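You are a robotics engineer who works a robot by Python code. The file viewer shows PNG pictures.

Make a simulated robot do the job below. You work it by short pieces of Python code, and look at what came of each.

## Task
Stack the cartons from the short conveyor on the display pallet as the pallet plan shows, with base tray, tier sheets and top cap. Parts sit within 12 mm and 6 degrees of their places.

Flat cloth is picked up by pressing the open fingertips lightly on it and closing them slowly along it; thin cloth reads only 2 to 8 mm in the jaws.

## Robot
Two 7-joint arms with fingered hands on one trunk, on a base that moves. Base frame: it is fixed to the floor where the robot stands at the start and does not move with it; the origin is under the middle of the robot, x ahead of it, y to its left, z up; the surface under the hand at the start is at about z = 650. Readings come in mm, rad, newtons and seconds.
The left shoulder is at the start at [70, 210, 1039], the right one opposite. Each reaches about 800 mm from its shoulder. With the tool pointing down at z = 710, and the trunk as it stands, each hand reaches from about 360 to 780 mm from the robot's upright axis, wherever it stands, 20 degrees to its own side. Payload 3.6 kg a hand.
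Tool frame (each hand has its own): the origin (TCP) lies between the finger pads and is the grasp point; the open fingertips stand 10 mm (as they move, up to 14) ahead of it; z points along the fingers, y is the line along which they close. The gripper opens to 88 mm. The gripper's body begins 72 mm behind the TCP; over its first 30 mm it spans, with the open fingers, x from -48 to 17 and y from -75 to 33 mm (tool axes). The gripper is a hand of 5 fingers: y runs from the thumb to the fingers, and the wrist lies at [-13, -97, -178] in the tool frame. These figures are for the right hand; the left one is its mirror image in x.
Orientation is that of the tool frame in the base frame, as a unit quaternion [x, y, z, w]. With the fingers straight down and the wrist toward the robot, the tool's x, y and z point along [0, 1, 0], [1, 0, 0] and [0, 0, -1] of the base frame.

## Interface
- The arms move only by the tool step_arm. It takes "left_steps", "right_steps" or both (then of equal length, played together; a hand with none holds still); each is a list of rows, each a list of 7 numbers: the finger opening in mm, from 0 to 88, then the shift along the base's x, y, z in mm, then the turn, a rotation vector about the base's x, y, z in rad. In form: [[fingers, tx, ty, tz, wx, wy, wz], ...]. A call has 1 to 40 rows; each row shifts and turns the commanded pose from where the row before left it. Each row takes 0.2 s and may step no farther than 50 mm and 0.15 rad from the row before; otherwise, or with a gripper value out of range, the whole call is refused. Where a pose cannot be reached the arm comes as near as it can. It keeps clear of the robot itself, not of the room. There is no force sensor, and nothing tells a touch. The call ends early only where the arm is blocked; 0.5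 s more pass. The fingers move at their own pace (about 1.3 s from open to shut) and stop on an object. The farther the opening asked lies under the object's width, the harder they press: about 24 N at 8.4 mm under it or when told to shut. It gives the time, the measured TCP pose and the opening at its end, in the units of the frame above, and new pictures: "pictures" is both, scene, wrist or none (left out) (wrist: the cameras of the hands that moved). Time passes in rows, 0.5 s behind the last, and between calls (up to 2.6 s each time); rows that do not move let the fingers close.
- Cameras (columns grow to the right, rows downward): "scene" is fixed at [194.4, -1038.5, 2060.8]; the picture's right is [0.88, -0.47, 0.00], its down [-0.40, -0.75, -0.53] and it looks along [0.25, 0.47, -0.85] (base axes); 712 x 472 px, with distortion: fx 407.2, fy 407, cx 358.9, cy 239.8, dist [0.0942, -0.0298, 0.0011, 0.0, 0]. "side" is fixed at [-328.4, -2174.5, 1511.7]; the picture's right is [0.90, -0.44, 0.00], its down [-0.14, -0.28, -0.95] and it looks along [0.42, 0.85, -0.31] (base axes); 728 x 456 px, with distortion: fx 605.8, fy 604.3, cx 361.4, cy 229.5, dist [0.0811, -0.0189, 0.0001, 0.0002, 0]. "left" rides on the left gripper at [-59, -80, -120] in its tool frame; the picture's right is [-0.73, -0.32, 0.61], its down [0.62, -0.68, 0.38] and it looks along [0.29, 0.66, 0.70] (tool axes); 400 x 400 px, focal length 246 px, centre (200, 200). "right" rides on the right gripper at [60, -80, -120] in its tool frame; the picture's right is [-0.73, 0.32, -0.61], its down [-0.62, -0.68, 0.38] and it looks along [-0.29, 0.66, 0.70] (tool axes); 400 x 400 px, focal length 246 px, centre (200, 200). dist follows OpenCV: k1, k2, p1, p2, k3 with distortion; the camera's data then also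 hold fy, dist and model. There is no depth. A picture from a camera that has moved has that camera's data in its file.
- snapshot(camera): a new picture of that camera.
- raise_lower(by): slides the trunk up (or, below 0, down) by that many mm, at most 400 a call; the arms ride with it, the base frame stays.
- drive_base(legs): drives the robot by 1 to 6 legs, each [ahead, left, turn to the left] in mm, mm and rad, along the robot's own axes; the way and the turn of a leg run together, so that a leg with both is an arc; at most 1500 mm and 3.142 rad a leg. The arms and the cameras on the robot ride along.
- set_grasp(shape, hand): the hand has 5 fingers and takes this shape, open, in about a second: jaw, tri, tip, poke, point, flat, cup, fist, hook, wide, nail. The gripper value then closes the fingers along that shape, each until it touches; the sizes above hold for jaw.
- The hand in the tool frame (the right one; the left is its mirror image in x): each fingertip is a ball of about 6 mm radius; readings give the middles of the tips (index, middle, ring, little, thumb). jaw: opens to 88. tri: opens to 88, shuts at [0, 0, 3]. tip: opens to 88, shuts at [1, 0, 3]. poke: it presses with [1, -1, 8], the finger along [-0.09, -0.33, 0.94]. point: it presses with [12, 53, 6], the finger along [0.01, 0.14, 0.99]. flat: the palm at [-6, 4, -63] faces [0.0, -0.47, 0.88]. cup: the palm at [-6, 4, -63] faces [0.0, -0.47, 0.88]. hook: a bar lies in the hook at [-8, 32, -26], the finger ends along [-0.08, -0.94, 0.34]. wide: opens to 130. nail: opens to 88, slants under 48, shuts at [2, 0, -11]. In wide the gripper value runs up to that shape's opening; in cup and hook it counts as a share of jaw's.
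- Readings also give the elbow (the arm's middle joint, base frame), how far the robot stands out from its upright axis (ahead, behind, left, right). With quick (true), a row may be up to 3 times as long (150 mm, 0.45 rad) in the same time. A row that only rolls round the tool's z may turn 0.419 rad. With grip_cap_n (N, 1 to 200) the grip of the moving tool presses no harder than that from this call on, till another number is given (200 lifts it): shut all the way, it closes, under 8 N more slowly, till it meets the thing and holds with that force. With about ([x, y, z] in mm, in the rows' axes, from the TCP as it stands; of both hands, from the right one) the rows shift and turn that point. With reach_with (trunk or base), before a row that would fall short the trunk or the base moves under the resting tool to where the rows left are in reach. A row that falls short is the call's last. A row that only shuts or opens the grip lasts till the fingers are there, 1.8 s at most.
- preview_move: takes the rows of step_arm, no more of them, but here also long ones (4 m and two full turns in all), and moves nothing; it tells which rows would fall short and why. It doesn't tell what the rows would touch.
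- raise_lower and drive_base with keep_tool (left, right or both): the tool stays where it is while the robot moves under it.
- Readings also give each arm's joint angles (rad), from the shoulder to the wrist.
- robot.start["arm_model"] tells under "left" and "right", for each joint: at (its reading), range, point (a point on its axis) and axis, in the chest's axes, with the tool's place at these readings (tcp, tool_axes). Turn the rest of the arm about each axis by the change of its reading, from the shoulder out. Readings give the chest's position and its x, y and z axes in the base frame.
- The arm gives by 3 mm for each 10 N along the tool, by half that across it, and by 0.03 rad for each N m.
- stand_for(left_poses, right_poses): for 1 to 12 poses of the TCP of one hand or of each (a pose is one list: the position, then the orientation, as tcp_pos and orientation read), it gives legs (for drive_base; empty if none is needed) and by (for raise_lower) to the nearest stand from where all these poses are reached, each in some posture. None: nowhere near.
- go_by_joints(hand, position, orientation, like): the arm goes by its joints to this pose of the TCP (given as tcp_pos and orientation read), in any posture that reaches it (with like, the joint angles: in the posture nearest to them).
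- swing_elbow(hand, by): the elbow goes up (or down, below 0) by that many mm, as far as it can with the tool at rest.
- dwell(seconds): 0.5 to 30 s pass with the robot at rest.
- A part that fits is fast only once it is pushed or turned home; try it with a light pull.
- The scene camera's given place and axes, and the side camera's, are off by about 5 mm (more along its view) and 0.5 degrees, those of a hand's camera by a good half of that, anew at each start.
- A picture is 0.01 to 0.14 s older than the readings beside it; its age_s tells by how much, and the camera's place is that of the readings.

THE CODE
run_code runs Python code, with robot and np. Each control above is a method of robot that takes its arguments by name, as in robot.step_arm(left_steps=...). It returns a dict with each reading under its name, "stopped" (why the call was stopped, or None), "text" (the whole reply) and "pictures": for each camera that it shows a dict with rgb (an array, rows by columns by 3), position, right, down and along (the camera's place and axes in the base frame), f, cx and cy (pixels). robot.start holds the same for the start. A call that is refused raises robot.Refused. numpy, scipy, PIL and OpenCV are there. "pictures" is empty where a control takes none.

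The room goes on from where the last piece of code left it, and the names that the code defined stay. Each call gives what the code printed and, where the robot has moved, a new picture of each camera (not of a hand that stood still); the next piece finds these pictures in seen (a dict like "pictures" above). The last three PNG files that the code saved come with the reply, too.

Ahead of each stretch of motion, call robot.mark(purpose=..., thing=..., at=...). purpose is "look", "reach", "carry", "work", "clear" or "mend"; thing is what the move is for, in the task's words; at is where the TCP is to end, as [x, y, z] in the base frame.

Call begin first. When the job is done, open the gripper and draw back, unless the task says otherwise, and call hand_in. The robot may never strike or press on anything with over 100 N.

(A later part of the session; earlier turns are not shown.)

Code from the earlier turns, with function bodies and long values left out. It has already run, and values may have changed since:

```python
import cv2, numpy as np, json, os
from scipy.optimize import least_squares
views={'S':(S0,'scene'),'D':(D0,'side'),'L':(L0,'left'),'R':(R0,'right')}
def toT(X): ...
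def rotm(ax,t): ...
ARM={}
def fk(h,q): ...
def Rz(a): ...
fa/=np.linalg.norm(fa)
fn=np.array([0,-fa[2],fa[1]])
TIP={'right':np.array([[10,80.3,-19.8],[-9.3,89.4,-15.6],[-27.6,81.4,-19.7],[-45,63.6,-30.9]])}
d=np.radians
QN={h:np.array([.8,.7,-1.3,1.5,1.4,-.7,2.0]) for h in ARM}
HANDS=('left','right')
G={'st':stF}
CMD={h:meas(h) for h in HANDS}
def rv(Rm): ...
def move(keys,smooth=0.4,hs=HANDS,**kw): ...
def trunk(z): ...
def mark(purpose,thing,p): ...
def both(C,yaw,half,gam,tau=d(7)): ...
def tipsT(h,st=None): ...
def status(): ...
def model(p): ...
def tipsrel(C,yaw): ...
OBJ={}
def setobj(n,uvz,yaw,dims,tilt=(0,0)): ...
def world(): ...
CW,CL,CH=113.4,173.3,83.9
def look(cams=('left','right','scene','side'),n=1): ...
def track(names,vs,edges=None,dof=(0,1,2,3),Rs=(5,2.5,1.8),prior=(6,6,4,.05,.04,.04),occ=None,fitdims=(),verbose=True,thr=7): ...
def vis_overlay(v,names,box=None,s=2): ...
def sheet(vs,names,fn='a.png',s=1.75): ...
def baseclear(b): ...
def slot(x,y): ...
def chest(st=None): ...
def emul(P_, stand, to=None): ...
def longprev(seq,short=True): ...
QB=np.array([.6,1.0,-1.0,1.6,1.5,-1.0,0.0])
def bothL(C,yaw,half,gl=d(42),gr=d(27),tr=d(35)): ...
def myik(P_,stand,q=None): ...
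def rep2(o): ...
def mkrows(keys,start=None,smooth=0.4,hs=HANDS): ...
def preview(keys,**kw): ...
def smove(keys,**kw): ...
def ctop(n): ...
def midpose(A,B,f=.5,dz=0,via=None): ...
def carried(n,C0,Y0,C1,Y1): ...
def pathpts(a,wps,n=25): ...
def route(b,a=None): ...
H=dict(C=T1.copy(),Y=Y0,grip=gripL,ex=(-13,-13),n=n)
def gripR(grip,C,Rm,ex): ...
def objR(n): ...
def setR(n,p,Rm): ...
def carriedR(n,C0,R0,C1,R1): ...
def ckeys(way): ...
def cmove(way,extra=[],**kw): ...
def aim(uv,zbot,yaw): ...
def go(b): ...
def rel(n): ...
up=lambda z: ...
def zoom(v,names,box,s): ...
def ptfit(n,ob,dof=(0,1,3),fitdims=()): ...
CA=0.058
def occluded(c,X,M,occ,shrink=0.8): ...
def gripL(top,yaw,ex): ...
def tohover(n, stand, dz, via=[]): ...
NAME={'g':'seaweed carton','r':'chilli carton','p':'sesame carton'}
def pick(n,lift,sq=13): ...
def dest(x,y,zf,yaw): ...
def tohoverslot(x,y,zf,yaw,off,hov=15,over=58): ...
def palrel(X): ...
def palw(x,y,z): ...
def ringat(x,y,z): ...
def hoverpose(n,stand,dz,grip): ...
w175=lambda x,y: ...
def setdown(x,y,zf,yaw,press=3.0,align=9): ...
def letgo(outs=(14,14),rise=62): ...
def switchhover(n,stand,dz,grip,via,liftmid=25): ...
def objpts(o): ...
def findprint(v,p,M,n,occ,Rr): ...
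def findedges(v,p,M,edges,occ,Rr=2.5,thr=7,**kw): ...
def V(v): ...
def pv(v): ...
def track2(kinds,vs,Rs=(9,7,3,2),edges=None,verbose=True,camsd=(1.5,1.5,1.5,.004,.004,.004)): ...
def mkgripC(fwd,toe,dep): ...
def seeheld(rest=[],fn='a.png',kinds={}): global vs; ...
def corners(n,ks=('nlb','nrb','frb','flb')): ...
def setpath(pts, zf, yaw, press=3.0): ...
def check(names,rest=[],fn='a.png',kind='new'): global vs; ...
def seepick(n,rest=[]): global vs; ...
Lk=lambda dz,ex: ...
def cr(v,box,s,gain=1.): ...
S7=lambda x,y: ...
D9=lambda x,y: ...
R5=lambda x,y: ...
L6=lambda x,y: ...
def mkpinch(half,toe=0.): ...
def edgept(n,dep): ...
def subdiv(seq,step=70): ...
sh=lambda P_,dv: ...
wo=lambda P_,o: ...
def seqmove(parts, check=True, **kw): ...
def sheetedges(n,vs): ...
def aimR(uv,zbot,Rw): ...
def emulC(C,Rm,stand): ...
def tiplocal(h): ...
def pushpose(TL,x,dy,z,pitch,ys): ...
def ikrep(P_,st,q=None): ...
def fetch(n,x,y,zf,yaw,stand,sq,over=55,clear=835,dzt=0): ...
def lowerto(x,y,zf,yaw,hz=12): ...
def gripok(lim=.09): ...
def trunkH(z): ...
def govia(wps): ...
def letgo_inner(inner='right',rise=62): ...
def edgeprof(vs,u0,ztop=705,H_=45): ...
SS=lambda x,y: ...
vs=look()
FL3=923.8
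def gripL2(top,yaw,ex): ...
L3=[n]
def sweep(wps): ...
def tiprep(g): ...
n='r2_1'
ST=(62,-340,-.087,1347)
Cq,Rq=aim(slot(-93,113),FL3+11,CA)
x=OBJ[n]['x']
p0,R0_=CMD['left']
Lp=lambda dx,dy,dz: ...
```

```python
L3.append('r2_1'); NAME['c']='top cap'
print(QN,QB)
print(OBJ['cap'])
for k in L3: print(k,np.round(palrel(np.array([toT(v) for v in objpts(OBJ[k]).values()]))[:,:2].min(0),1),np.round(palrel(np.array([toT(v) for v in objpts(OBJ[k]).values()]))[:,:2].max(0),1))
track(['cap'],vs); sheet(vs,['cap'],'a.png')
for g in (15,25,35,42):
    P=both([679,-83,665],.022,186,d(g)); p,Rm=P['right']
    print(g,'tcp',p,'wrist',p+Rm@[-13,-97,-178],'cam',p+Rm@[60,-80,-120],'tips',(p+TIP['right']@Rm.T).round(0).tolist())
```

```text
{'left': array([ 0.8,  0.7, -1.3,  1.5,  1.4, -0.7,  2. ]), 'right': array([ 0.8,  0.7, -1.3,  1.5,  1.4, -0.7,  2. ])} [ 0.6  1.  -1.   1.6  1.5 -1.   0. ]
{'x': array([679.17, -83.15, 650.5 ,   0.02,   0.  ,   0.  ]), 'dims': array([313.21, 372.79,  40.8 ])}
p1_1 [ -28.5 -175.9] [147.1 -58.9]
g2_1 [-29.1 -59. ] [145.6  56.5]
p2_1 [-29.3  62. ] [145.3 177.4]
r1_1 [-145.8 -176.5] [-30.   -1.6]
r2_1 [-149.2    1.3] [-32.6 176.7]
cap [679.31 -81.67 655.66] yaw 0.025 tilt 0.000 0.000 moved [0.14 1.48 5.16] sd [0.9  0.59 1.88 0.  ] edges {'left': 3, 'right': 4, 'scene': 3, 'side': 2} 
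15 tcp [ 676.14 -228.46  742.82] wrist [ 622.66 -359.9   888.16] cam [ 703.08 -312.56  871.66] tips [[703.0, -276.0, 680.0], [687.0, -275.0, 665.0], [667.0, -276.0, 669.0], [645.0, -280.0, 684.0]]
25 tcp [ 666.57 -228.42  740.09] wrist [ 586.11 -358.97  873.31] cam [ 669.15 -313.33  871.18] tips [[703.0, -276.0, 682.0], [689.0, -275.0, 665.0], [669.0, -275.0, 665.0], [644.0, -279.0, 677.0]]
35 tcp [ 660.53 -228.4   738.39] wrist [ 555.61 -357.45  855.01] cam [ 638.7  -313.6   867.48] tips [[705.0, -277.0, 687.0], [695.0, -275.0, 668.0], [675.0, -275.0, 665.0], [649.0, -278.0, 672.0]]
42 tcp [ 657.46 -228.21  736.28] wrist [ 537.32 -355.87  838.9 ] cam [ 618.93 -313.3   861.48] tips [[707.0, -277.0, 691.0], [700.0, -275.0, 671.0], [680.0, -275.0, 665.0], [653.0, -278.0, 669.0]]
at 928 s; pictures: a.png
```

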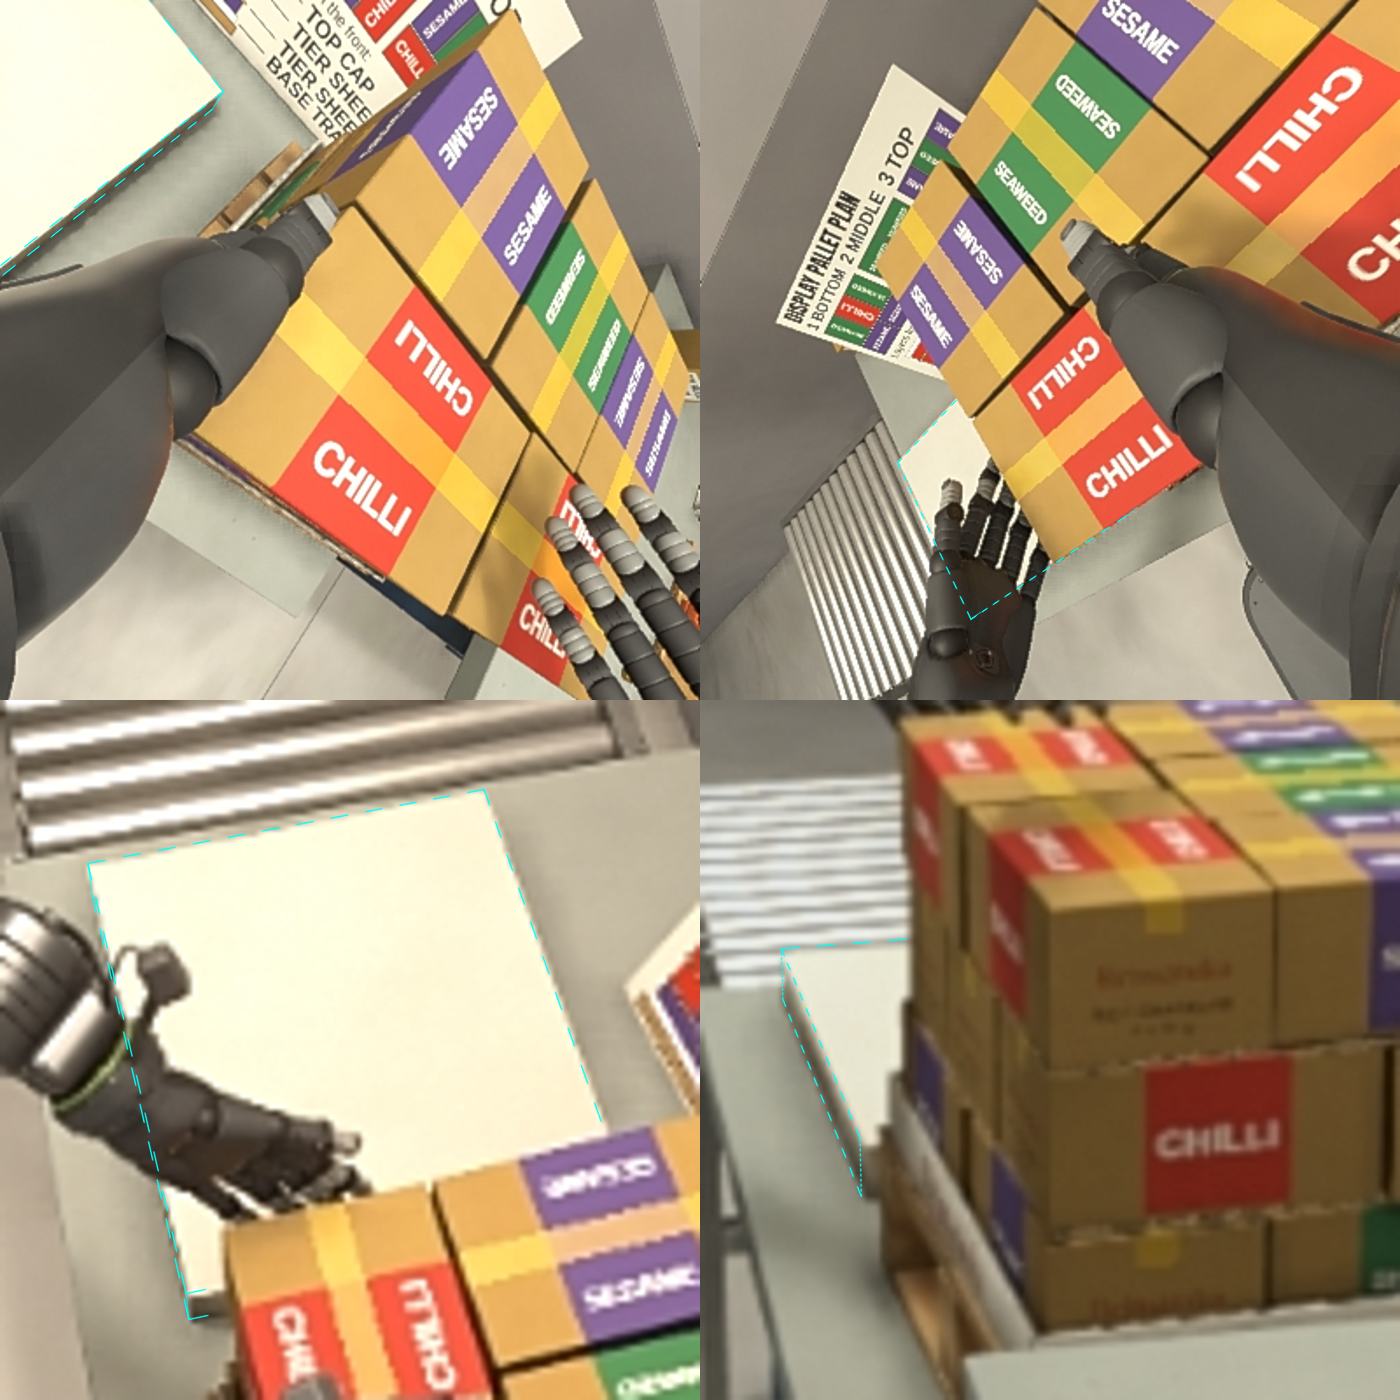

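```python
q=np.array(G['st']['right_joint angles']); pp,RR,pts,axs=fk('right',q)
print('joint pts in tool',((pts-pp)@RR).round(0)); print((axs@RR).round(2)); print(ARM['right']['lim'].round(2)); print(ARM['left']['lim'].round(2))
print('fa,fn',fa,fn)
print(chest(), (pts@Rz(chest()[2]).T+np.r_[chest()[:2],chest()[3]]).round(0))
r=longprev([both([679,-83,1060],.022,200,d(35),d(-8))]); print(r['text'], [k for k in r])
vs=look()
from PIL import Image
im=Image.fromarray(views[vs[2]][0]['rgb'] if isinstance(views[vs[2]][0],dict) and 'rgb' in views[vs[2]][0] else seen['scene']['rgb'])
im.crop((130,110,430,470)).resize((1000,1200),Image.LANCZOS).save('a.png')
```

```text
joint pts in tool [[-206. -452. -150.]
 [-209. -431. -215.]
 [-209. -361. -274.]
 [-190. -182. -395.]
 [-129. -137. -333.]
 [ -13.  -97. -178.]
 [ -13.  -64. -134.]]
[[-0.04  0.3  -0.95]
 [-1.    0.05  0.06]
 [ 0.    0.77 -0.64]
 [ 0.78 -0.4  -0.48]
 [ 0.59  0.2   0.78]
 [ 0.47  0.71 -0.53]
 [-0.    0.6   0.8 ]]
[[-1.15  2.97]
 [-0.4   2.57]
 [-2.57  2.57]
 [ 0.03  2.51]
 [-2.86  2.86]
 [-1.41  1.41]
 [-3.    3.  ]]
[[-1.15  2.97]
 [-0.4   2.57]
 [-2.57  2.57]
 [ 0.03  2.51]
 [-2.86  2.86]
 [-1.41  1.41]
 [-3.    3.  ]]
fa,fn [0.   0.88 0.47] [ 0.   -0.47  0.88]
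[  62.35 -333.24   -0.09 1349.3 ] [[ 117. -480. 1350.]
 [ 110. -548. 1350.]
 [ 138. -628. 1314.]
 [ 229. -805. 1229.]
 [ 318. -766. 1221.]
 [ 470. -638. 1229.]
 [ 501. -609. 1194.]]
every row is in reach
every row is in reach
left fingertips at the last pose, as now bent (base frame): [[682.0, -61.0, 1080.0], [671.0, -58.0, 1061.0], [653.0, -51.0, 1058.0], [627.0, -44.0, 1065.0], [678.0, -67.0, 1125.0]]
right fingertips at the last pose, as now bent (base frame): [[576.0, -468.0, 1082.0], [566.0, -463.0, 1064.0], [548.0, -459.0, 1060.0], [521.0, -451.0, 1067.0], [575.0, -462.0, 1127.0]] ['stopped', 'text', 'every row is in reach', 'left fingertips at the last pose, as now bent (base frame)', 'right fingertips at the last pose, as now bent (base frame)', 'pictures']
at 928 s; pictures: scene, side, a.png
```

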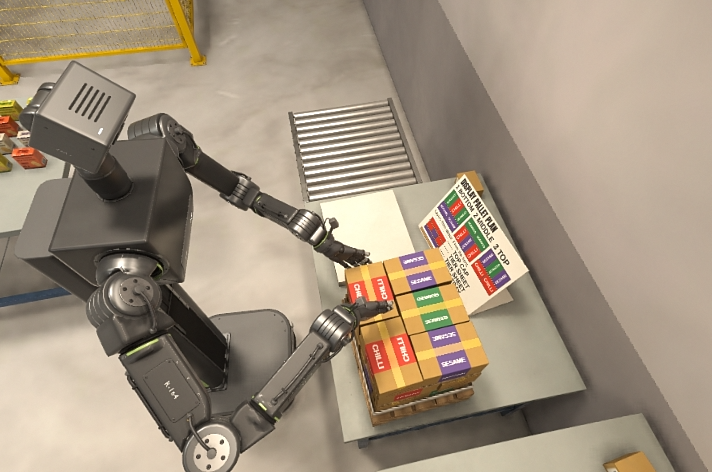

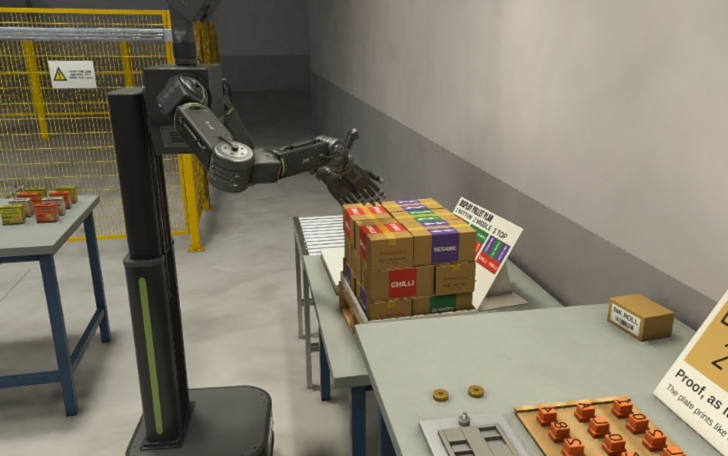

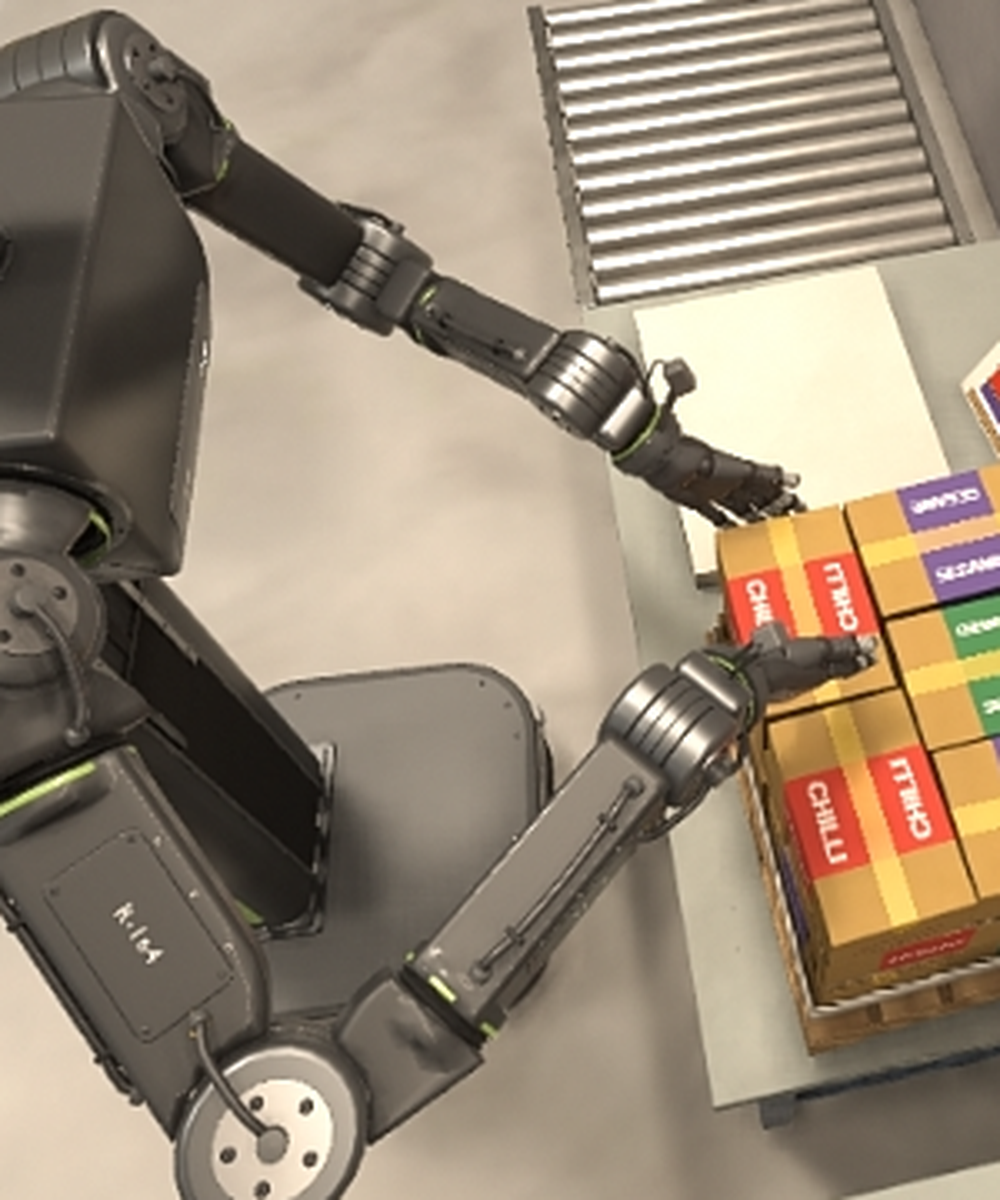

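```python
def boxd(P):
    Q=palrel(np.atleast_2d(P)); z=np.atleast_2d(P)[:,2]
    def bd(hx,hy,zt): 
        q=np.c_[np.abs(Q[:,0])-hx,np.abs(Q[:,1])-hy,z-zt]; return np.linalg.norm(np.maximum(q,0),axis=1)+np.minimum(q.max(1),0)
    return np.minimum(np.minimum(bd(150,179,1010),bd(158,188,770)),bd(165,202,712))
def armclear(h,pose,stand,q):
    pp,RR,pts,axs=fk(h,q); Rb=Rz(stand[2]); o=np.array([stand[0],stand[1],stand[3]]); W=pts@Rb.T+o; p,Rm=pose[:2]; s=1 if h=='right' else -1
    seg=lambda a,b:a+np.linspace(0,1,15)[:,None]*(b-a); mid=p+Rm@TIP[h][1]
    return dict(up=boxd(seg(W[2],W[3])).min()-65,fore=boxd(seg(W[3],W[5])).min()-45,wrist=boxd(W[5])[0]-60,hand=boxd(seg(W[6],p+Rm@[0,-10,-75])).min()-45,cam=boxd(p+Rm@[s*60,-80,-120])[0]-25),W[3]
def ikq2(h,pose,stand,q2):
    Rb=Rz(stand[2]); o=np.array([stand[0],stand[1],stand[3]]); p=Rb.T@(pose[0]-o); Rm=Rb.T@pose[1]; lo,hi=ARM[h]['lim'].T
    def res(q):
        pp,RR,_,_=fk(h,q); return np.r_[p-pp,300*rv(Rm@RR.T),50*(q[1]-q2)]
    s=least_squares(res,np.clip([.5,q2,-.9,1.7,.8,-.8,2.2],lo+.01,hi-.01),bounds=(lo,hi)); return s.x,np.linalg.norm(s.fun[:6])
for gam,tau in ((35,-8),(42,-5),(42,-10)):
  P=both([679,-82,665],.024,186+(4 if tau<0 else 0),d(gam),d(tau))
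  for st in ((150,-140,0,1250),(150,-60,0,1250),(170,-60,0,1340),(170,-140,0,1340)):
    print(gam,tau,st)
    for q2 in (.3,.6,.9):
        q,e=ikq2('right',P['right'],st,q2); c,el=armclear('right',P['right'],st,q); print('    ',np.array2string(q,precision=2),round(e),{k:round(v) for k,v in c.items()},el.round(0))
```

```text
35 -8 (150, -140, 0, 1250)
     [ 0.12  0.3  -0.54  1.39  0.44 -0.71  1.76] 0 {'up': 194, 'fore': 25, 'wrist': 15, 'hand': 46, 'cam': 91} [ 279. -426.  958.]
     [ 0.66  0.6  -1.52  1.39  0.27 -0.47  2.79] 0 {'up': 96, 'fore': 4, 'wrist': 15, 'hand': 46, 'cam': 91} [ 384. -499. 1039.]
     [ 0.69  0.61 -1.57  1.4   0.25 -0.47  2.85] 3 {'up': 93, 'fore': 3, 'wrist': 13, 'hand': 44, 'cam': 91} [ 389. -501. 1044.]
35 -8 (150, -60, 0, 1250)
     [ 0.04  0.3  -0.24  1.39  0.65 -0.77  1.37] 0 {'up': 216, 'fore': 30, 'wrist': 15, 'hand': 46, 'cam': 91} [ 257. -354.  957.]
     [ 0.22  0.6  -0.76  1.39  0.7  -0.55  1.83] 0 {'up': 177, 'fore': 24, 'wrist': 15, 'hand': 46, 'cam': 91} [ 296. -426.  997.]
     [ 0.69  0.76 -1.57  1.39  0.37 -0.31  2.72] 1 {'up': 112, 'fore': 12, 'wrist': 14, 'hand': 45, 'cam': 91} [ 372. -461. 1065.]
35 -8 (170, -60, 0, 1340)
     [ 0.14  0.3  -0.45  0.95  0.95 -0.43  1.13] 0 {'up': 171, 'fore': 30, 'wrist': 15, 'hand': 46, 'cam': 91} [ 307. -348. 1051.]
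     [ 0.54  0.54 -1.54  0.96  0.   -0.08  3.  ] 1 {'up': 116, 'fore': 20, 'wrist': 14, 'hand': 46, 'cam': 91} [ 383. -403. 1104.]
     [ 0.54  0.56 -1.54  0.98  0.01 -0.09  3.  ] 4 {'up': 118, 'fore': 20, 'wrist': 14, 'hand': 45, 'cam': 91} [ 382. -407. 1106.]
35 -8 (170, -140, 0, 1340)
     [ 0.27  0.3  -0.88  0.96  0.52 -0.31  1.89] 0 {'up': 143, 'fore': 22, 'wrist': 15, 'hand': 46, 'cam': 91} [ 336. -419. 1057.]
     [ 0.54  0.41 -1.53  0.97 -0.   -0.23  3.  ] 2 {'up': 105, 'fore': 12, 'wrist': 14, 'hand': 45, 'cam': 91} [ 390. -445. 1090.]
     [ 0.54  0.42 -1.53  1.   -0.   -0.24  3.  ] 5 {'up': 106, 'fore': 11, 'wrist': 12, 'hand': 44, 'cam': 91} [ 390. -449. 1092.]
42 -5 (150, -140, 0, 1250)
     [ 0.06  0.3  -0.5   1.38  0.51 -0.53  1.63] 0 {'up': 211, 'fore': 21, 'wrist': 6, 'hand': 38, 'cam': 81} [ 262. -427.  956.]
     [ 0.47  0.6  -1.3   1.38  0.05 -0.37  2.78] 0 {'up': 130, 'fore': 14, 'wrist': 6, 'hand': 38, 'cam': 81} [ 348. -500. 1015.]
     [ 0.57  0.62 -1.45  1.39 -0.06 -0.37  3.  ] 2 {'up': 115, 'fore': 11, 'wrist': 5, 'hand': 36, 'cam': 81} [ 364. -505. 1028.]
42 -5 (150, -60, 0, 1250)
     [-0.01  0.3  -0.21  1.36  0.82 -0.63  1.17] 0 {'up': 230, 'fore': 21, 'wrist': 6, 'hand': 38, 'cam': 81} [ 244. -354.  955.]
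     [ 0.16  0.6  -0.72  1.36  0.78 -0.37  1.69] 0 {'up': 192, 'fore': 21, 'wrist': 6, 'hand': 38, 'cam': 81} [ 281. -427.  993.]
     [ 0.56  0.77 -1.44  1.37 -0.05 -0.2   3.  ] 1 {'up': 131, 'fore': 17, 'wrist': 6, 'hand': 37, 'cam': 81} [ 349. -463. 1050.]
42 -5 (170, -60, 0, 1340)
     [ 0.13  0.3  -0.44  0.89  1.44 -0.32  0.62] 0 {'up': 176, 'fore': 21, 'wrist': 6, 'hand': 38, 'cam': 81} [ 302. -348. 1050.]
     [ 0.51  0.53 -1.57  0.89  1.4   0.17  1.6 ] 1 {'up': 119, 'fore': 20, 'wrist': 6, 'hand': 38, 'cam': 81} [ 375. -400. 1098.]
     [ 0.51  0.55 -1.57  0.93  1.49  0.17  1.5 ] 4 {'up': 121, 'fore': 20, 'wrist': 6, 'hand': 37, 'cam': 81} [ 374. -405. 1100.]
42 -5 (170, -140, 0, 1340)
     [ 0.24  0.3  -0.87  0.91  0.7  -0.11  1.67] 0 {'up': 151, 'fore': 21, 'wrist': 6, 'hand': 38, 'cam': 81} [ 327. -419. 1054.]
     [ 0.35  0.38 -1.18  0.93 -0.35 -0.1   3.  ] 3 {'up': 133, 'fore': 18, 'wrist': 5, 'hand': 37, 'cam': 81} [ 350. -438. 1068.]
     [ 0.36  0.4  -1.21  0.96 -0.32 -0.12  3.  ] 7 {'up': 133, 'fore': 17, 'wrist': 4, 'hand': 36, 'cam': 81} [ 351. -444. 1070.]
42 -10 (150, -140, 0, 1250)
     [ 0.07  0.3  -0.54  1.39  0.32 -0.57  1.77] 0 {'up': 209, 'fore': 35, 'wrist': 20, 'hand': 49, 'cam': 96} [ 264. -426.  956.]
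     [ 0.61  0.6  -1.52  1.39 -0.06 -0.48  3.  ] 0 {'up': 105, 'fore': 20, 'wrist': 20, 'hand': 49, 'cam': 96} [ 373. -498. 1030.]
     [ 0.61  0.61 -1.52  1.41 -0.06 -0.48  3.  ] 3 {'up': 106, 'fore': 19, 'wrist': 19, 'hand': 47, 'cam': 96} [ 373. -500. 1031.]
42 -10 (150, -60, 0, 1250)
     [-0.02  0.3  -0.25  1.39  0.64 -0.62  1.3 ] 0 {'up': 231, 'fore': 35, 'wrist': 20, 'hand': 49, 'cam': 96} [ 242. -353.  955.]
     [ 0.17  0.6  -0.77  1.39  0.52 -0.41  1.91] 0 {'up': 190, 'fore': 34, 'wrist': 20, 'hand': 49, 'cam': 96} [ 283. -426.  994.]
     [ 0.6   0.76 -1.5   1.4  -0.06 -0.32  3.  ] 1 {'up': 124, 'fore': 27, 'wrist': 20, 'hand': 48, 'cam': 96} [ 356. -460. 1052.]
42 -10 (170, -60, 0, 1340)
     [ 0.11  0.3  -0.48  0.93  1.1  -0.27  0.92] 0 {'up': 180, 'fore': 35, 'wrist': 20, 'hand': 49, 'cam': 96} [ 298. -347. 1049.]
     [ 0.35  0.5  -1.19  0.94 -0.36 -0.06  3.  ] 1 {'up': 139, 'fore': 34, 'wrist': 20, 'hand': 48, 'cam': 96} [ 345. -394. 1080.]
     [ 0.36  0.52 -1.22  0.97 -0.34 -0.08  3.  ] 5 {'up': 140, 'fore': 33, 'wrist': 20, 'hand': 48, 'cam': 96} [ 346. -399. 1083.]
42 -10 (170, -140, 0, 1340)
     [ 0.25  0.3  -0.93  0.93  0.06 -0.18  2.3 ] 0 {'up': 149, 'fore': 33, 'wrist': 20, 'hand': 49, 'cam': 96} [ 329. -418. 1054.]
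     [ 0.37  0.38 -1.25  0.96 -0.35 -0.22  3.  ] 3 {'up': 128, 'fore': 29, 'wrist': 19, 'hand': 47, 'cam': 96} [ 355. -436. 1069.]
     [ 0.38  0.39 -1.27  0.98 -0.33 -0.23  3.  ] 6 {'up': 128, 'fore': 28, 'wrist': 18, 'hand': 46, 'cam': 96} [ 356. -442. 1071.]
at 928 s; pictures: none, as the robot has not moved
```

```python
HC=186.4
def mkcap(tauR=7,fwd=1.5,toe=.013,dep=27):
    g0=mkgripC(fwd,toe,dep)
    def grip(top,yaw,ex):
        ex=np.array(ex,float)*np.ones(2); o=g0([0,0,0],0,ex+HC-CL/2); p,Rm=o['right']; piv=p+Rm@TIP['right'][2]
        Q=rotm((1,0,0),d(tauR-7)); out=max(0,1.5+dep*np.tan(d(-tauR))) if tauR<3 else 0
        o['right']=(piv+Q@(p-piv)+[0,-out,0],Q@Rm)
        return {h:(np.array(top,float)+Rz(yaw)@v[0],Rz(yaw)@v[1]) for h,v in o.items()}
    return grip
gK=mkcap(); gKl=mkcap(-13)
OBJ['cap']['x'][:4]=679.2,-82.8,650.5,.023
TC=np.array([679.2,-82.8,691.3]); YC=.023; SH=Rz(YC)@[0,58,0]
PS=(150,-115,0,1245); QS=(140,-450,0,1375)
seq=[('hov',gKl(TC+up(275),YC,(70,8)),PS),('dn',gKl(TC,YC,(66,7)),PS),('mid',mkcap(-3)(TC+SH/2,YC,(35,0)),PS),('clamp',gK(TC+SH,YC,-9),PS),('lift',gK(TC+SH+up(120),YC,-9),PS),('lift2',gK(TC+SH+up(250),YC,-9),PS),
     ('over',gK(np.r_[slot(0,0),1072],CA,-9),QS),('set',gK(np.r_[slot(0,0),1010],CA,-9),QS),('off',gK(np.r_[slot(0,0),1075],CA,20),QS)]
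for nm,P,st in seq:
    print(nm,(P['right'][0]+TIP['right']@P['right'][1].T).round(0).tolist())
    for h in HANDS:
      for q2 in (.35,.8):
        q,e=ikq2(h,P[h],st,q2); c,el=armclear(h,P[h],st,q); print('    ',h[0],np.array2string(q,precision=2),round(e),{k:round(v) for k,v in c.items()})
r=longprev([emul(P,st) for nm,P,st in seq])
```

```text
hov [[709.0, -284.0, 964.0], [702.0, -289.0, 945.0], [682.0, -291.0, 939.0], [655.0, -292.0, 944.0]]
     l [ 0.09  0.43  0.26  2.    1.03 -1.41  1.55] 1 {'up': 562, 'fore': 599, 'wrist': 590, 'hand': 534, 'cam': 586}
     l [ 0.02  0.8   0.04  2.    1.2  -1.07  1.73] 0 {'up': 592, 'fore': 606, 'wrist': 591, 'hand': 534, 'cam': 586}
     r [ 0.31  0.5  -0.4   2.12  0.53 -1.41  1.95] 4 {'up': 147, 'fore': 57, 'wrist': 80, 'hand': 63, 'cam': 151}
     r [ 0.57  0.8  -0.78  2.12  0.64 -1.23  2.27] 0 {'up': 128, 'fore': 68, 'wrist': 83, 'hand': 64, 'cam': 151}
dn [[709.0, -283.0, 689.0], [702.0, -288.0, 670.0], [682.0, -290.0, 664.0], [655.0, -291.0, 669.0]]
     l [ 0.06  0.35  0.    1.15  1.33 -0.79  0.76] 0 {'up': 556, 'fore': 582, 'wrist': 568, 'hand': 509, 'cam': 565}
     l [ 0.36  0.8  -1.04  1.15  2.49 -0.27  0.41] 0 {'up': 583, 'fore': 583, 'wrist': 568, 'hand': 509, 'cam': 565}
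     r [ 0.16  0.35 -0.57  1.33  0.4  -0.58  1.73] 0 {'up': 185, 'fore': 27, 'wrist': 19, 'hand': 47, 'cam': 98}
     r [ 0.69  0.62 -1.57  1.34  0.05 -0.43  2.92] 2 {'up': 92, 'fore': 5, 'wrist': 18, 'hand': 46, 'cam': 98}
mid [[708.0, -246.0, 690.0], [701.0, -248.0, 670.0], [681.0, -249.0, 664.0], [654.0, -251.0, 668.0]]
     l [ 0.06  0.35 -0.01  1.15  1.33 -0.79  0.76] 0 {'up': 556, 'fore': 580, 'wrist': 566, 'hand': 507, 'cam': 563}
     l [ 0.37  0.8  -1.05  1.15  2.5  -0.27  0.4 ] 0 {'up': 583, 'fore': 581, 'wrist': 566, 'hand': 507, 'cam': 563}
     r [ 0.18  0.35 -0.62  1.3   0.61 -0.48  1.68] 0 {'up': 179, 'fore': 33, 'wrist': 27, 'hand': 61, 'cam': 104}
     r [ 0.64  0.59 -1.5   1.31  0.01 -0.3   3.  ] 2 {'up': 96, 'fore': 12, 'wrist': 25, 'hand': 61, 'cam': 104}
clamp [[708.0, -210.0, 690.0], [700.0, -208.0, 670.0], [680.0, -208.0, 664.0], [653.0, -211.0, 668.0]]
     l [ 0.05  0.35 -0.05  1.18  1.31 -0.75  0.81] 0 {'up': 556, 'fore': 567, 'wrist': 552, 'hand': 492, 'cam': 549}
     l [ 0.89  0.8  -2.02  1.18  1.22  0.35  2.22] 0 {'up': 577, 'fore': 567, 'wrist': 552, 'hand': 492, 'cam': 549}
     r [ 0.22  0.35 -0.71  1.24  0.91 -0.36  1.57] 0 {'up': 169, 'fore': 40, 'wrist': 36, 'hand': 74, 'cam': 110}
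     r [ 0.56  0.54 -1.38  1.26  0.01 -0.15  3.  ] 3 {'up': 105, 'fore': 21, 'wrist': 35, 'hand': 73, 'cam': 110}
lift [[708.0, -210.0, 810.0], [700.0, -208.0, 790.0], [680.0, -208.0, 784.0], [653.0, -211.0, 788.0]]
     l [-0.04  0.35  0.11  1.67  1.03 -1.03  1.23] 0 {'up': 560, 'fore': 575, 'wrist': 562, 'hand': 512, 'cam': 552}
     l [ 0.03  0.8  -0.37  1.67  1.26 -0.6   1.5 ] 0 {'up': 592, 'fore': 577, 'wrist': 562, 'hand': 512, 'cam': 552}
     r [ 0.11  0.35 -0.46  1.73  0.63 -0.79  1.79] 0 {'up': 197, 'fore': 41, 'wrist': 36, 'hand': 78, 'cam': 110}
     r [ 0.79  0.76 -1.5   1.73  0.22 -0.43  3.  ] 0 {'up': 101, 'fore': 6, 'wrist': 36, 'hand': 78, 'cam': 110}
lift2 [[708.0, -210.0, 940.0], [700.0, -208.0, 920.0], [680.0, -208.0, 914.0], [653.0, -211.0, 918.0]]
     l [ 0.06  0.35  0.23  1.99  0.95 -1.39  1.51] 0 {'up': 556, 'fore': 576, 'wrist': 566, 'hand': 512, 'cam': 561}
     l [ 0.02  0.8  -0.07  1.99  1.14 -0.98  1.76] 0 {'up': 592, 'fore': 581, 'wrist': 566, 'hand': 512, 'cam': 561}
     r [ 0.21  0.35 -0.37  2.05  0.61 -1.2   1.98] 0 {'up': 166, 'fore': 52, 'wrist': 64, 'hand': 86, 'cam': 144}
     r [ 0.64  0.8  -0.99  2.05  0.64 -0.84  2.54] 0 {'up': 121, 'fore': 46, 'wrist': 64, 'hand': 86, 'cam': 144}
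over [[732.0, -741.0, 1071.0], [724.0, -739.0, 1051.0], [704.0, -740.0, 1045.0], [678.0, -744.0, 1049.0]]
     l [ 0.29  0.35 -0.49  2.01  0.48 -1.16  2.16] 0 {'up': 273, 'fore': 177, 'wrist': 165, 'hand': 88, 'cam': 210}
     l [ 1.02  0.79 -1.44  2.01  0.46 -0.78  3.  ] 0 {'up': 377, 'fore': 180, 'wrist': 165, 'hand': 88, 'cam': 210}
     r [ 0.22  0.39  0.21  1.76  1.04 -1.41  1.37] 1 {'up': 213, 'fore': 156, 'wrist': 164, 'hand': 88, 'cam': 210}
     r [ 0.21  0.8  -0.15  1.76  1.31 -1.02  1.54] 0 {'up': 279, 'fore': 178, 'wrist': 165, 'hand': 88, 'cam': 210}
set [[732.0, -741.0, 1009.0], [724.0, -739.0, 989.0], [704.0, -740.0, 983.0], [678.0, -744.0, 987.0]]
     l [ 0.22  0.35 -0.52  1.88  0.46 -0.97  2.1 ] 0 {'up': 285, 'fore': 125, 'wrist': 110, 'hand': 28, 'cam': 150}
     l [ 0.87  0.75 -1.43  1.88  0.33 -0.68  3.  ] 0 {'up': 354, 'fore': 125, 'wrist': 110, 'hand': 28, 'cam': 150}
     r [ 0.17  0.35  0.2   1.63  1.03 -1.3   1.21] 0 {'up': 221, 'fore': 115, 'wrist': 109, 'hand': 28, 'cam': 149}
     r [ 0.19  0.8  -0.27  1.63  1.37 -0.86  1.41] 0 {'up': 280, 'fore': 124, 'wrist': 109, 'hand': 28, 'cam': 149}
off [[733.0, -770.0, 1074.0], [726.0, -768.0, 1054.0], [706.0, -769.0, 1048.0], [679.0, -773.0, 1052.0]]
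     l [ 0.24  0.35 -0.37  2.04  0.55 -1.19  2.06] 0 {'up': 284, 'fore': 193, 'wrist': 180, 'hand': 99, 'cam': 220}
     l [ 0.67  0.8  -1.02  2.04  0.58 -0.86  2.65] 0 {'up': 371, 'fore': 195, 'wrist': 180, 'hand': 99, 'cam': 220}
     r [ 0.24  0.45  0.23  1.7   1.1  -1.41  1.32] 1 {'up': 218, 'fore': 169, 'wrist': 179, 'hand': 99, 'cam': 220}
     r [ 0.21  0.8  -0.07  1.7   1.37 -1.07  1.45] 0 {'up': 281, 'fore': 192, 'wrist': 180, 'hand': 99, 'cam': 220}
every row is in reach
at 928 s; pictures: scene, side
```

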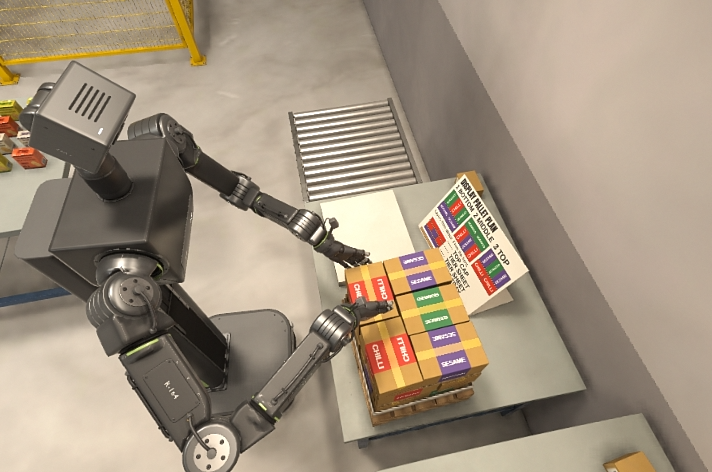

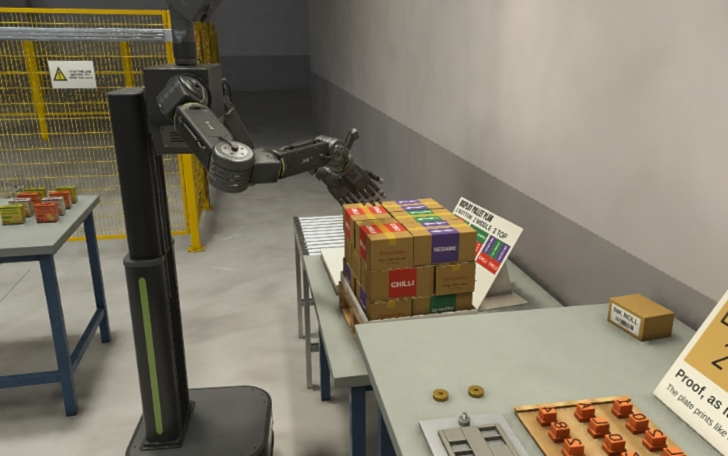

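```python
PS=(150,-50,0,1245)
hov=emul(mkcap(-6)(TC+up(275),YC,(70,8)),PS)
mark('clear',NAME['r'],Lp(-2,-18,-4)['left'][0])
keys=[({'left':Lp(-2,-20,-8)['left']},90),(hov,220)]
assert preview(keys)
mark('reach','top cap',gKl(TC,YC,(66,7))['right'][0])
move(keys)
print([tipsT(h)[:,2].min() for h in HANDS]); H['n']=None
go(PS[:3]); status()
print(palrel(tipsT('right')).round(0))
assert palrel(tipsT('right'))[:,1].min()>225
trunk(1245); status()
vs=look(); track2({'cap':(4,4,2,.02,1e-4,1e-4),'r2_1':'rest','p2_1':'rest'},vs,Rs=(5,3,2)); sheet(vs,['cap','r2_1','p2_1'],'a.png')
```

```text
rows 9 every row is in reach
[np.float64(1039.9851397032562), np.float64(1044.2778944336833)]
route [[150.0, -50.0, 0.0]] t 931.2
base [150.271 -53.689  -0.014] t 933.4
t 933.4 chest z 1348.6
left tcp [ 652.19  124.45 1112.1 ] dev [-1.5   3.71 -2.78] rot [ 0.    -0.002  0.001] q [ 0.16  0.97 -0.32  2.11  1.05 -0.86  2.07] elb [ 282.    406.17 1171.9 ] open 0.0
right tcp [ 657.39 -237.28 1102.9 ] dev [0.59 0.23 0.42] rot [ 0.002 -0.001  0.003] q [ 0.73  1.16 -0.99  2.1   0.92 -0.81  2.29] elb [ 322.48 -536.4  1251.6 ] open 80.6
[[  26.  260. 1070.]
 [  18.  263. 1051.]
 [  -1.  263. 1044.]
 [ -29.  263. 1047.]
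 [  18.  264. 1114.]]
t 935.1 chest z 1247.7
left tcp [ 653.24  126.62 1009.3 ] dev [-0.46  5.88 -1.98] rot [0.001 0.001 0.002] q [ 0.16  0.97 -0.32  2.11  1.05 -0.86  2.07] elb [ 280.27  405.68 1069.7 ] open 0.0
right tcp [ 658.8  -234.59  999.5 ] dev [2.   2.92 0.62] rot [ 0.002 -0.001  0.003] q [ 0.73  1.16 -0.99  2.1   0.92 -0.81  2.29] elb [ 318.5  -533.07 1146.9 ] open 80.6
cap [680.34 -79.8  653.39] yaw 0.032 tilt 0.000 0.000 moved [1.14 3.   2.89] sd [0.6 1.  0.7] [3, 3, 4, 3]
r2_1 [ 601.04 -473.87  923.8 ] yaw 0.039 tilt 0.000 0.000 moved [0.57 0.03 0.  ] sd [0.3 0.4 0. ] [0, 0, 10, 10]
p2_1 [ 746.95 -434.94  923.8 ] yaw -1.503 tilt 0.000 0.000 moved [-0.44 -0.03  0.  ] sd [0.4 0.4 0. ] [3, 5, 8, 5]
 cams {'left': [-0.5, 0.0, 1.1, 0.3, -0.7, -1.6], 'right': [-1.3, -0.1, 0.7, -3.8, -3.6, 1.1]}
at 935 s; pictures: scene, right, left, side, a.png
```

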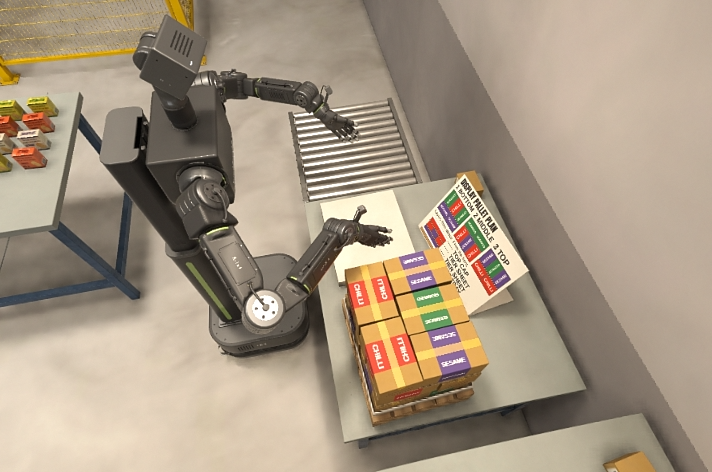

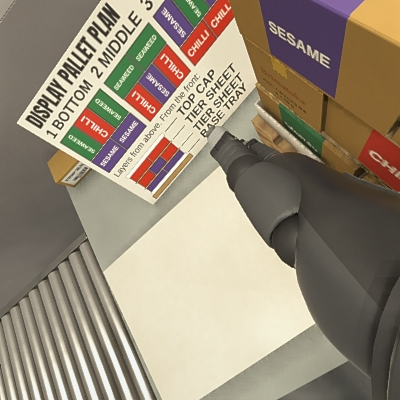

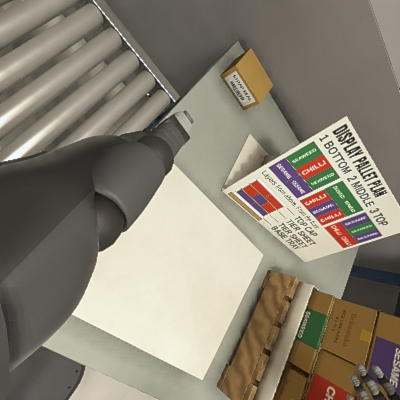

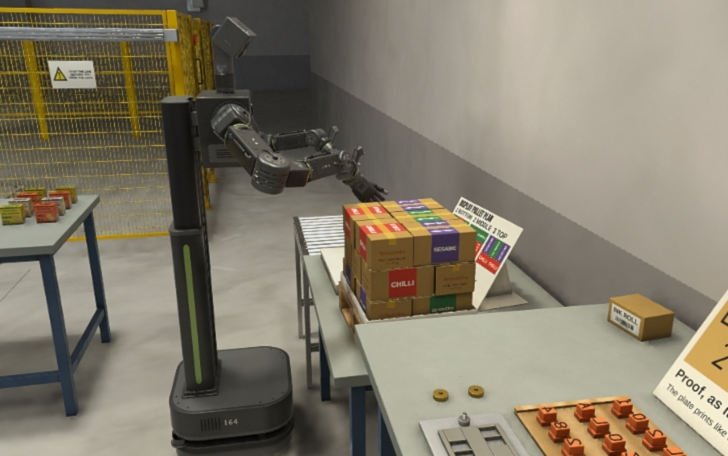

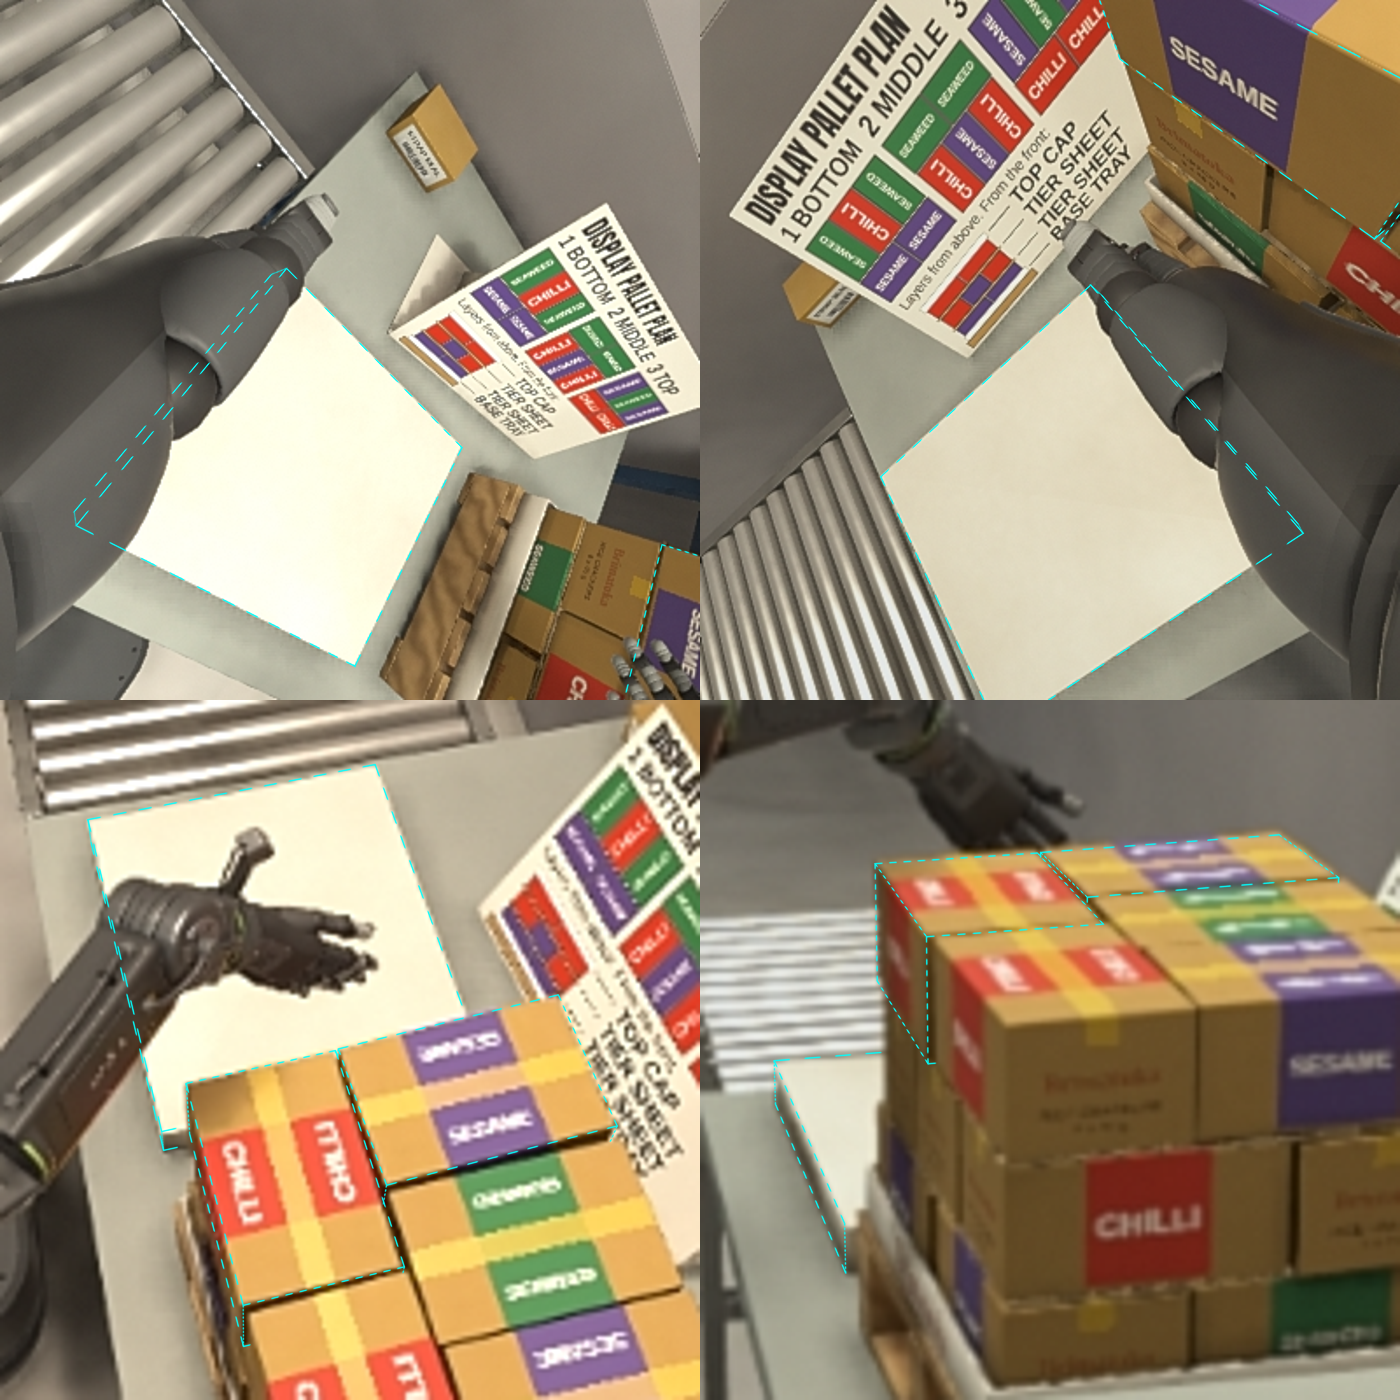

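```python
sv=OBJ['cap']['x'].copy(),OBJ['cap']['dims'].copy()
OBJ['cap']['x'][2]=650.2; OBJ['cap']['dims'][2]=43
track(['cap'],vs,dof=(0,1,3),fitdims=(0,1,2)); print(OBJ['cap'])
st=chest()
for dz,tau in ((275,-6),(200,-13),(140,-13),(80,-13),(0,-13)):
    P=mkcap(tau)(TC+up(dz)+[0,2,0],YC,(66,7))
    for q2 in (.5,.8,1.16):
        q,e=ikq2('right',P['right'],st,q2); c,el=armclear('right',P['right'],st,q); print(dz,np.array2string(q,precision=2),round(e),{k:round(v) for k,v in c.items()},el.round(0))
```

```text
cap [680.69 -76.46 650.2 ] yaw 0.030 tilt 0.000 0.000 moved [0.35 3.33 0.  ] sd [0.36 0.68 0.   1.21 3.74 1.76] edges {'left': 3, 'right': 3, 'scene': 4, 'side': 3} [314.97 383.43  42.02]
{'x': array([680.69, -76.46, 650.2 ,   0.03,   0.  ,   0.  ]), 'dims': array([314.97, 383.43,  42.02])}
275 [ 0.19  0.5  -0.12  2.09  0.75 -1.38  1.74] 0 {'up': 177, 'fore': 64, 'wrist': 72, 'hand': 58, 'cam': 141} [ 295. -407.  988.]
275 [ 0.29  0.8  -0.37  2.09  0.85 -1.15  1.98] 0 {'up': 176, 'fore': 69, 'wrist': 72, 'hand': 58, 'cam': 141} [ 303. -476. 1044.]
275 [ 0.95  1.16 -1.27  2.09  0.89 -0.74  2.39] 0 {'up': 196, 'fore': 84, 'wrist': 72, 'hand': 58, 'cam': 141} [ 338. -534. 1170.]
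200 [ 0.11  0.5  -0.24  1.97  0.57 -1.2   1.69] 0 {'up': 198, 'fore': 38, 'wrist': 32, 'hand': 49, 'cam': 110} [ 274. -404.  981.]
200 [ 0.28  0.8  -0.58  1.97  0.64 -1.    2.  ] 0 {'up': 179, 'fore': 33, 'wrist': 32, 'hand': 49, 'cam': 110} [ 299. -472. 1039.]
200 [ 1.03  1.06 -1.57  1.97  0.58 -0.68  2.59] 1 {'up': 168, 'fore': 36, 'wrist': 32, 'hand': 49, 'cam': 110} [ 363. -517. 1158.]
140 [ 0.08  0.5  -0.31  1.82  0.55 -1.    1.66] 0 {'up': 208, 'fore': 31, 'wrist': 21, 'hand': 49, 'cam': 100} [ 263. -402.  978.]
140 [ 0.29  0.8  -0.73  1.82  0.58 -0.8   2.04] 0 {'up': 177, 'fore': 20, 'wrist': 21, 'hand': 49, 'cam': 100} [ 300. -469. 1037.]
140 [ 0.9   0.98 -1.57  1.82  0.43 -0.58  2.65] 1 {'up': 148, 'fore': 8, 'wrist': 20, 'hand': 48, 'cam': 100} [ 366. -503. 1129.]
80 [ 0.09  0.5  -0.41  1.63  0.56 -0.8   1.63] 0 {'up': 206, 'fore': 31, 'wrist': 21, 'hand': 49, 'cam': 100} [ 265. -399.  977.]
80 [ 0.4   0.8  -1.    1.63  0.49 -0.59  2.19] 0 {'up': 159, 'fore': 19, 'wrist': 21, 'hand': 49, 'cam': 100} [ 319. -466. 1042.]
80 [ 0.8   0.89 -1.57  1.64  0.29 -0.47  2.72] 2 {'up': 129, 'fore': 9, 'wrist': 19, 'hand': 48, 'cam': 100} [ 369. -483. 1098.]
0 [ 0.19  0.5  -0.64  1.3   0.61 -0.5   1.64] 0 {'up': 181, 'fore': 31, 'wrist': 21, 'hand': 49, 'cam': 100} [ 290. -395.  980.]
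0 [ 0.69  0.71 -1.57  1.31  0.08 -0.3   2.87] 1 {'up': 107, 'fore': 16, 'wrist': 20, 'hand': 49, 'cam': 100} [ 373. -443. 1055.]
0 [ 0.69  0.72 -1.57  1.32  0.08 -0.3   2.87] 4 {'up': 109, 'fore': 15, 'wrist': 19, 'hand': 48, 'cam': 100} [ 372. -446. 1056.]
at 935 s; pictures: none, as the robot has not moved
```

```python
print(OBJ['tray'] if 'tray' in OBJ else list(OBJ))
from PIL import ImageDraw
Mw=objpts(OBJ['cap']); print(list(Mw))
```

```text
{'x': array([ 695.  , -556.3 ,  744.8 ,    0.06,    0.  ,    0.  ]), 'dims': array([310., 370.,  40.])}
['nrt', 'nrb', 'nlt', 'nlb', 'frt', 'frb', 'flt', 'flb']
at 935 s; pictures: none, as the robot has not moved
```

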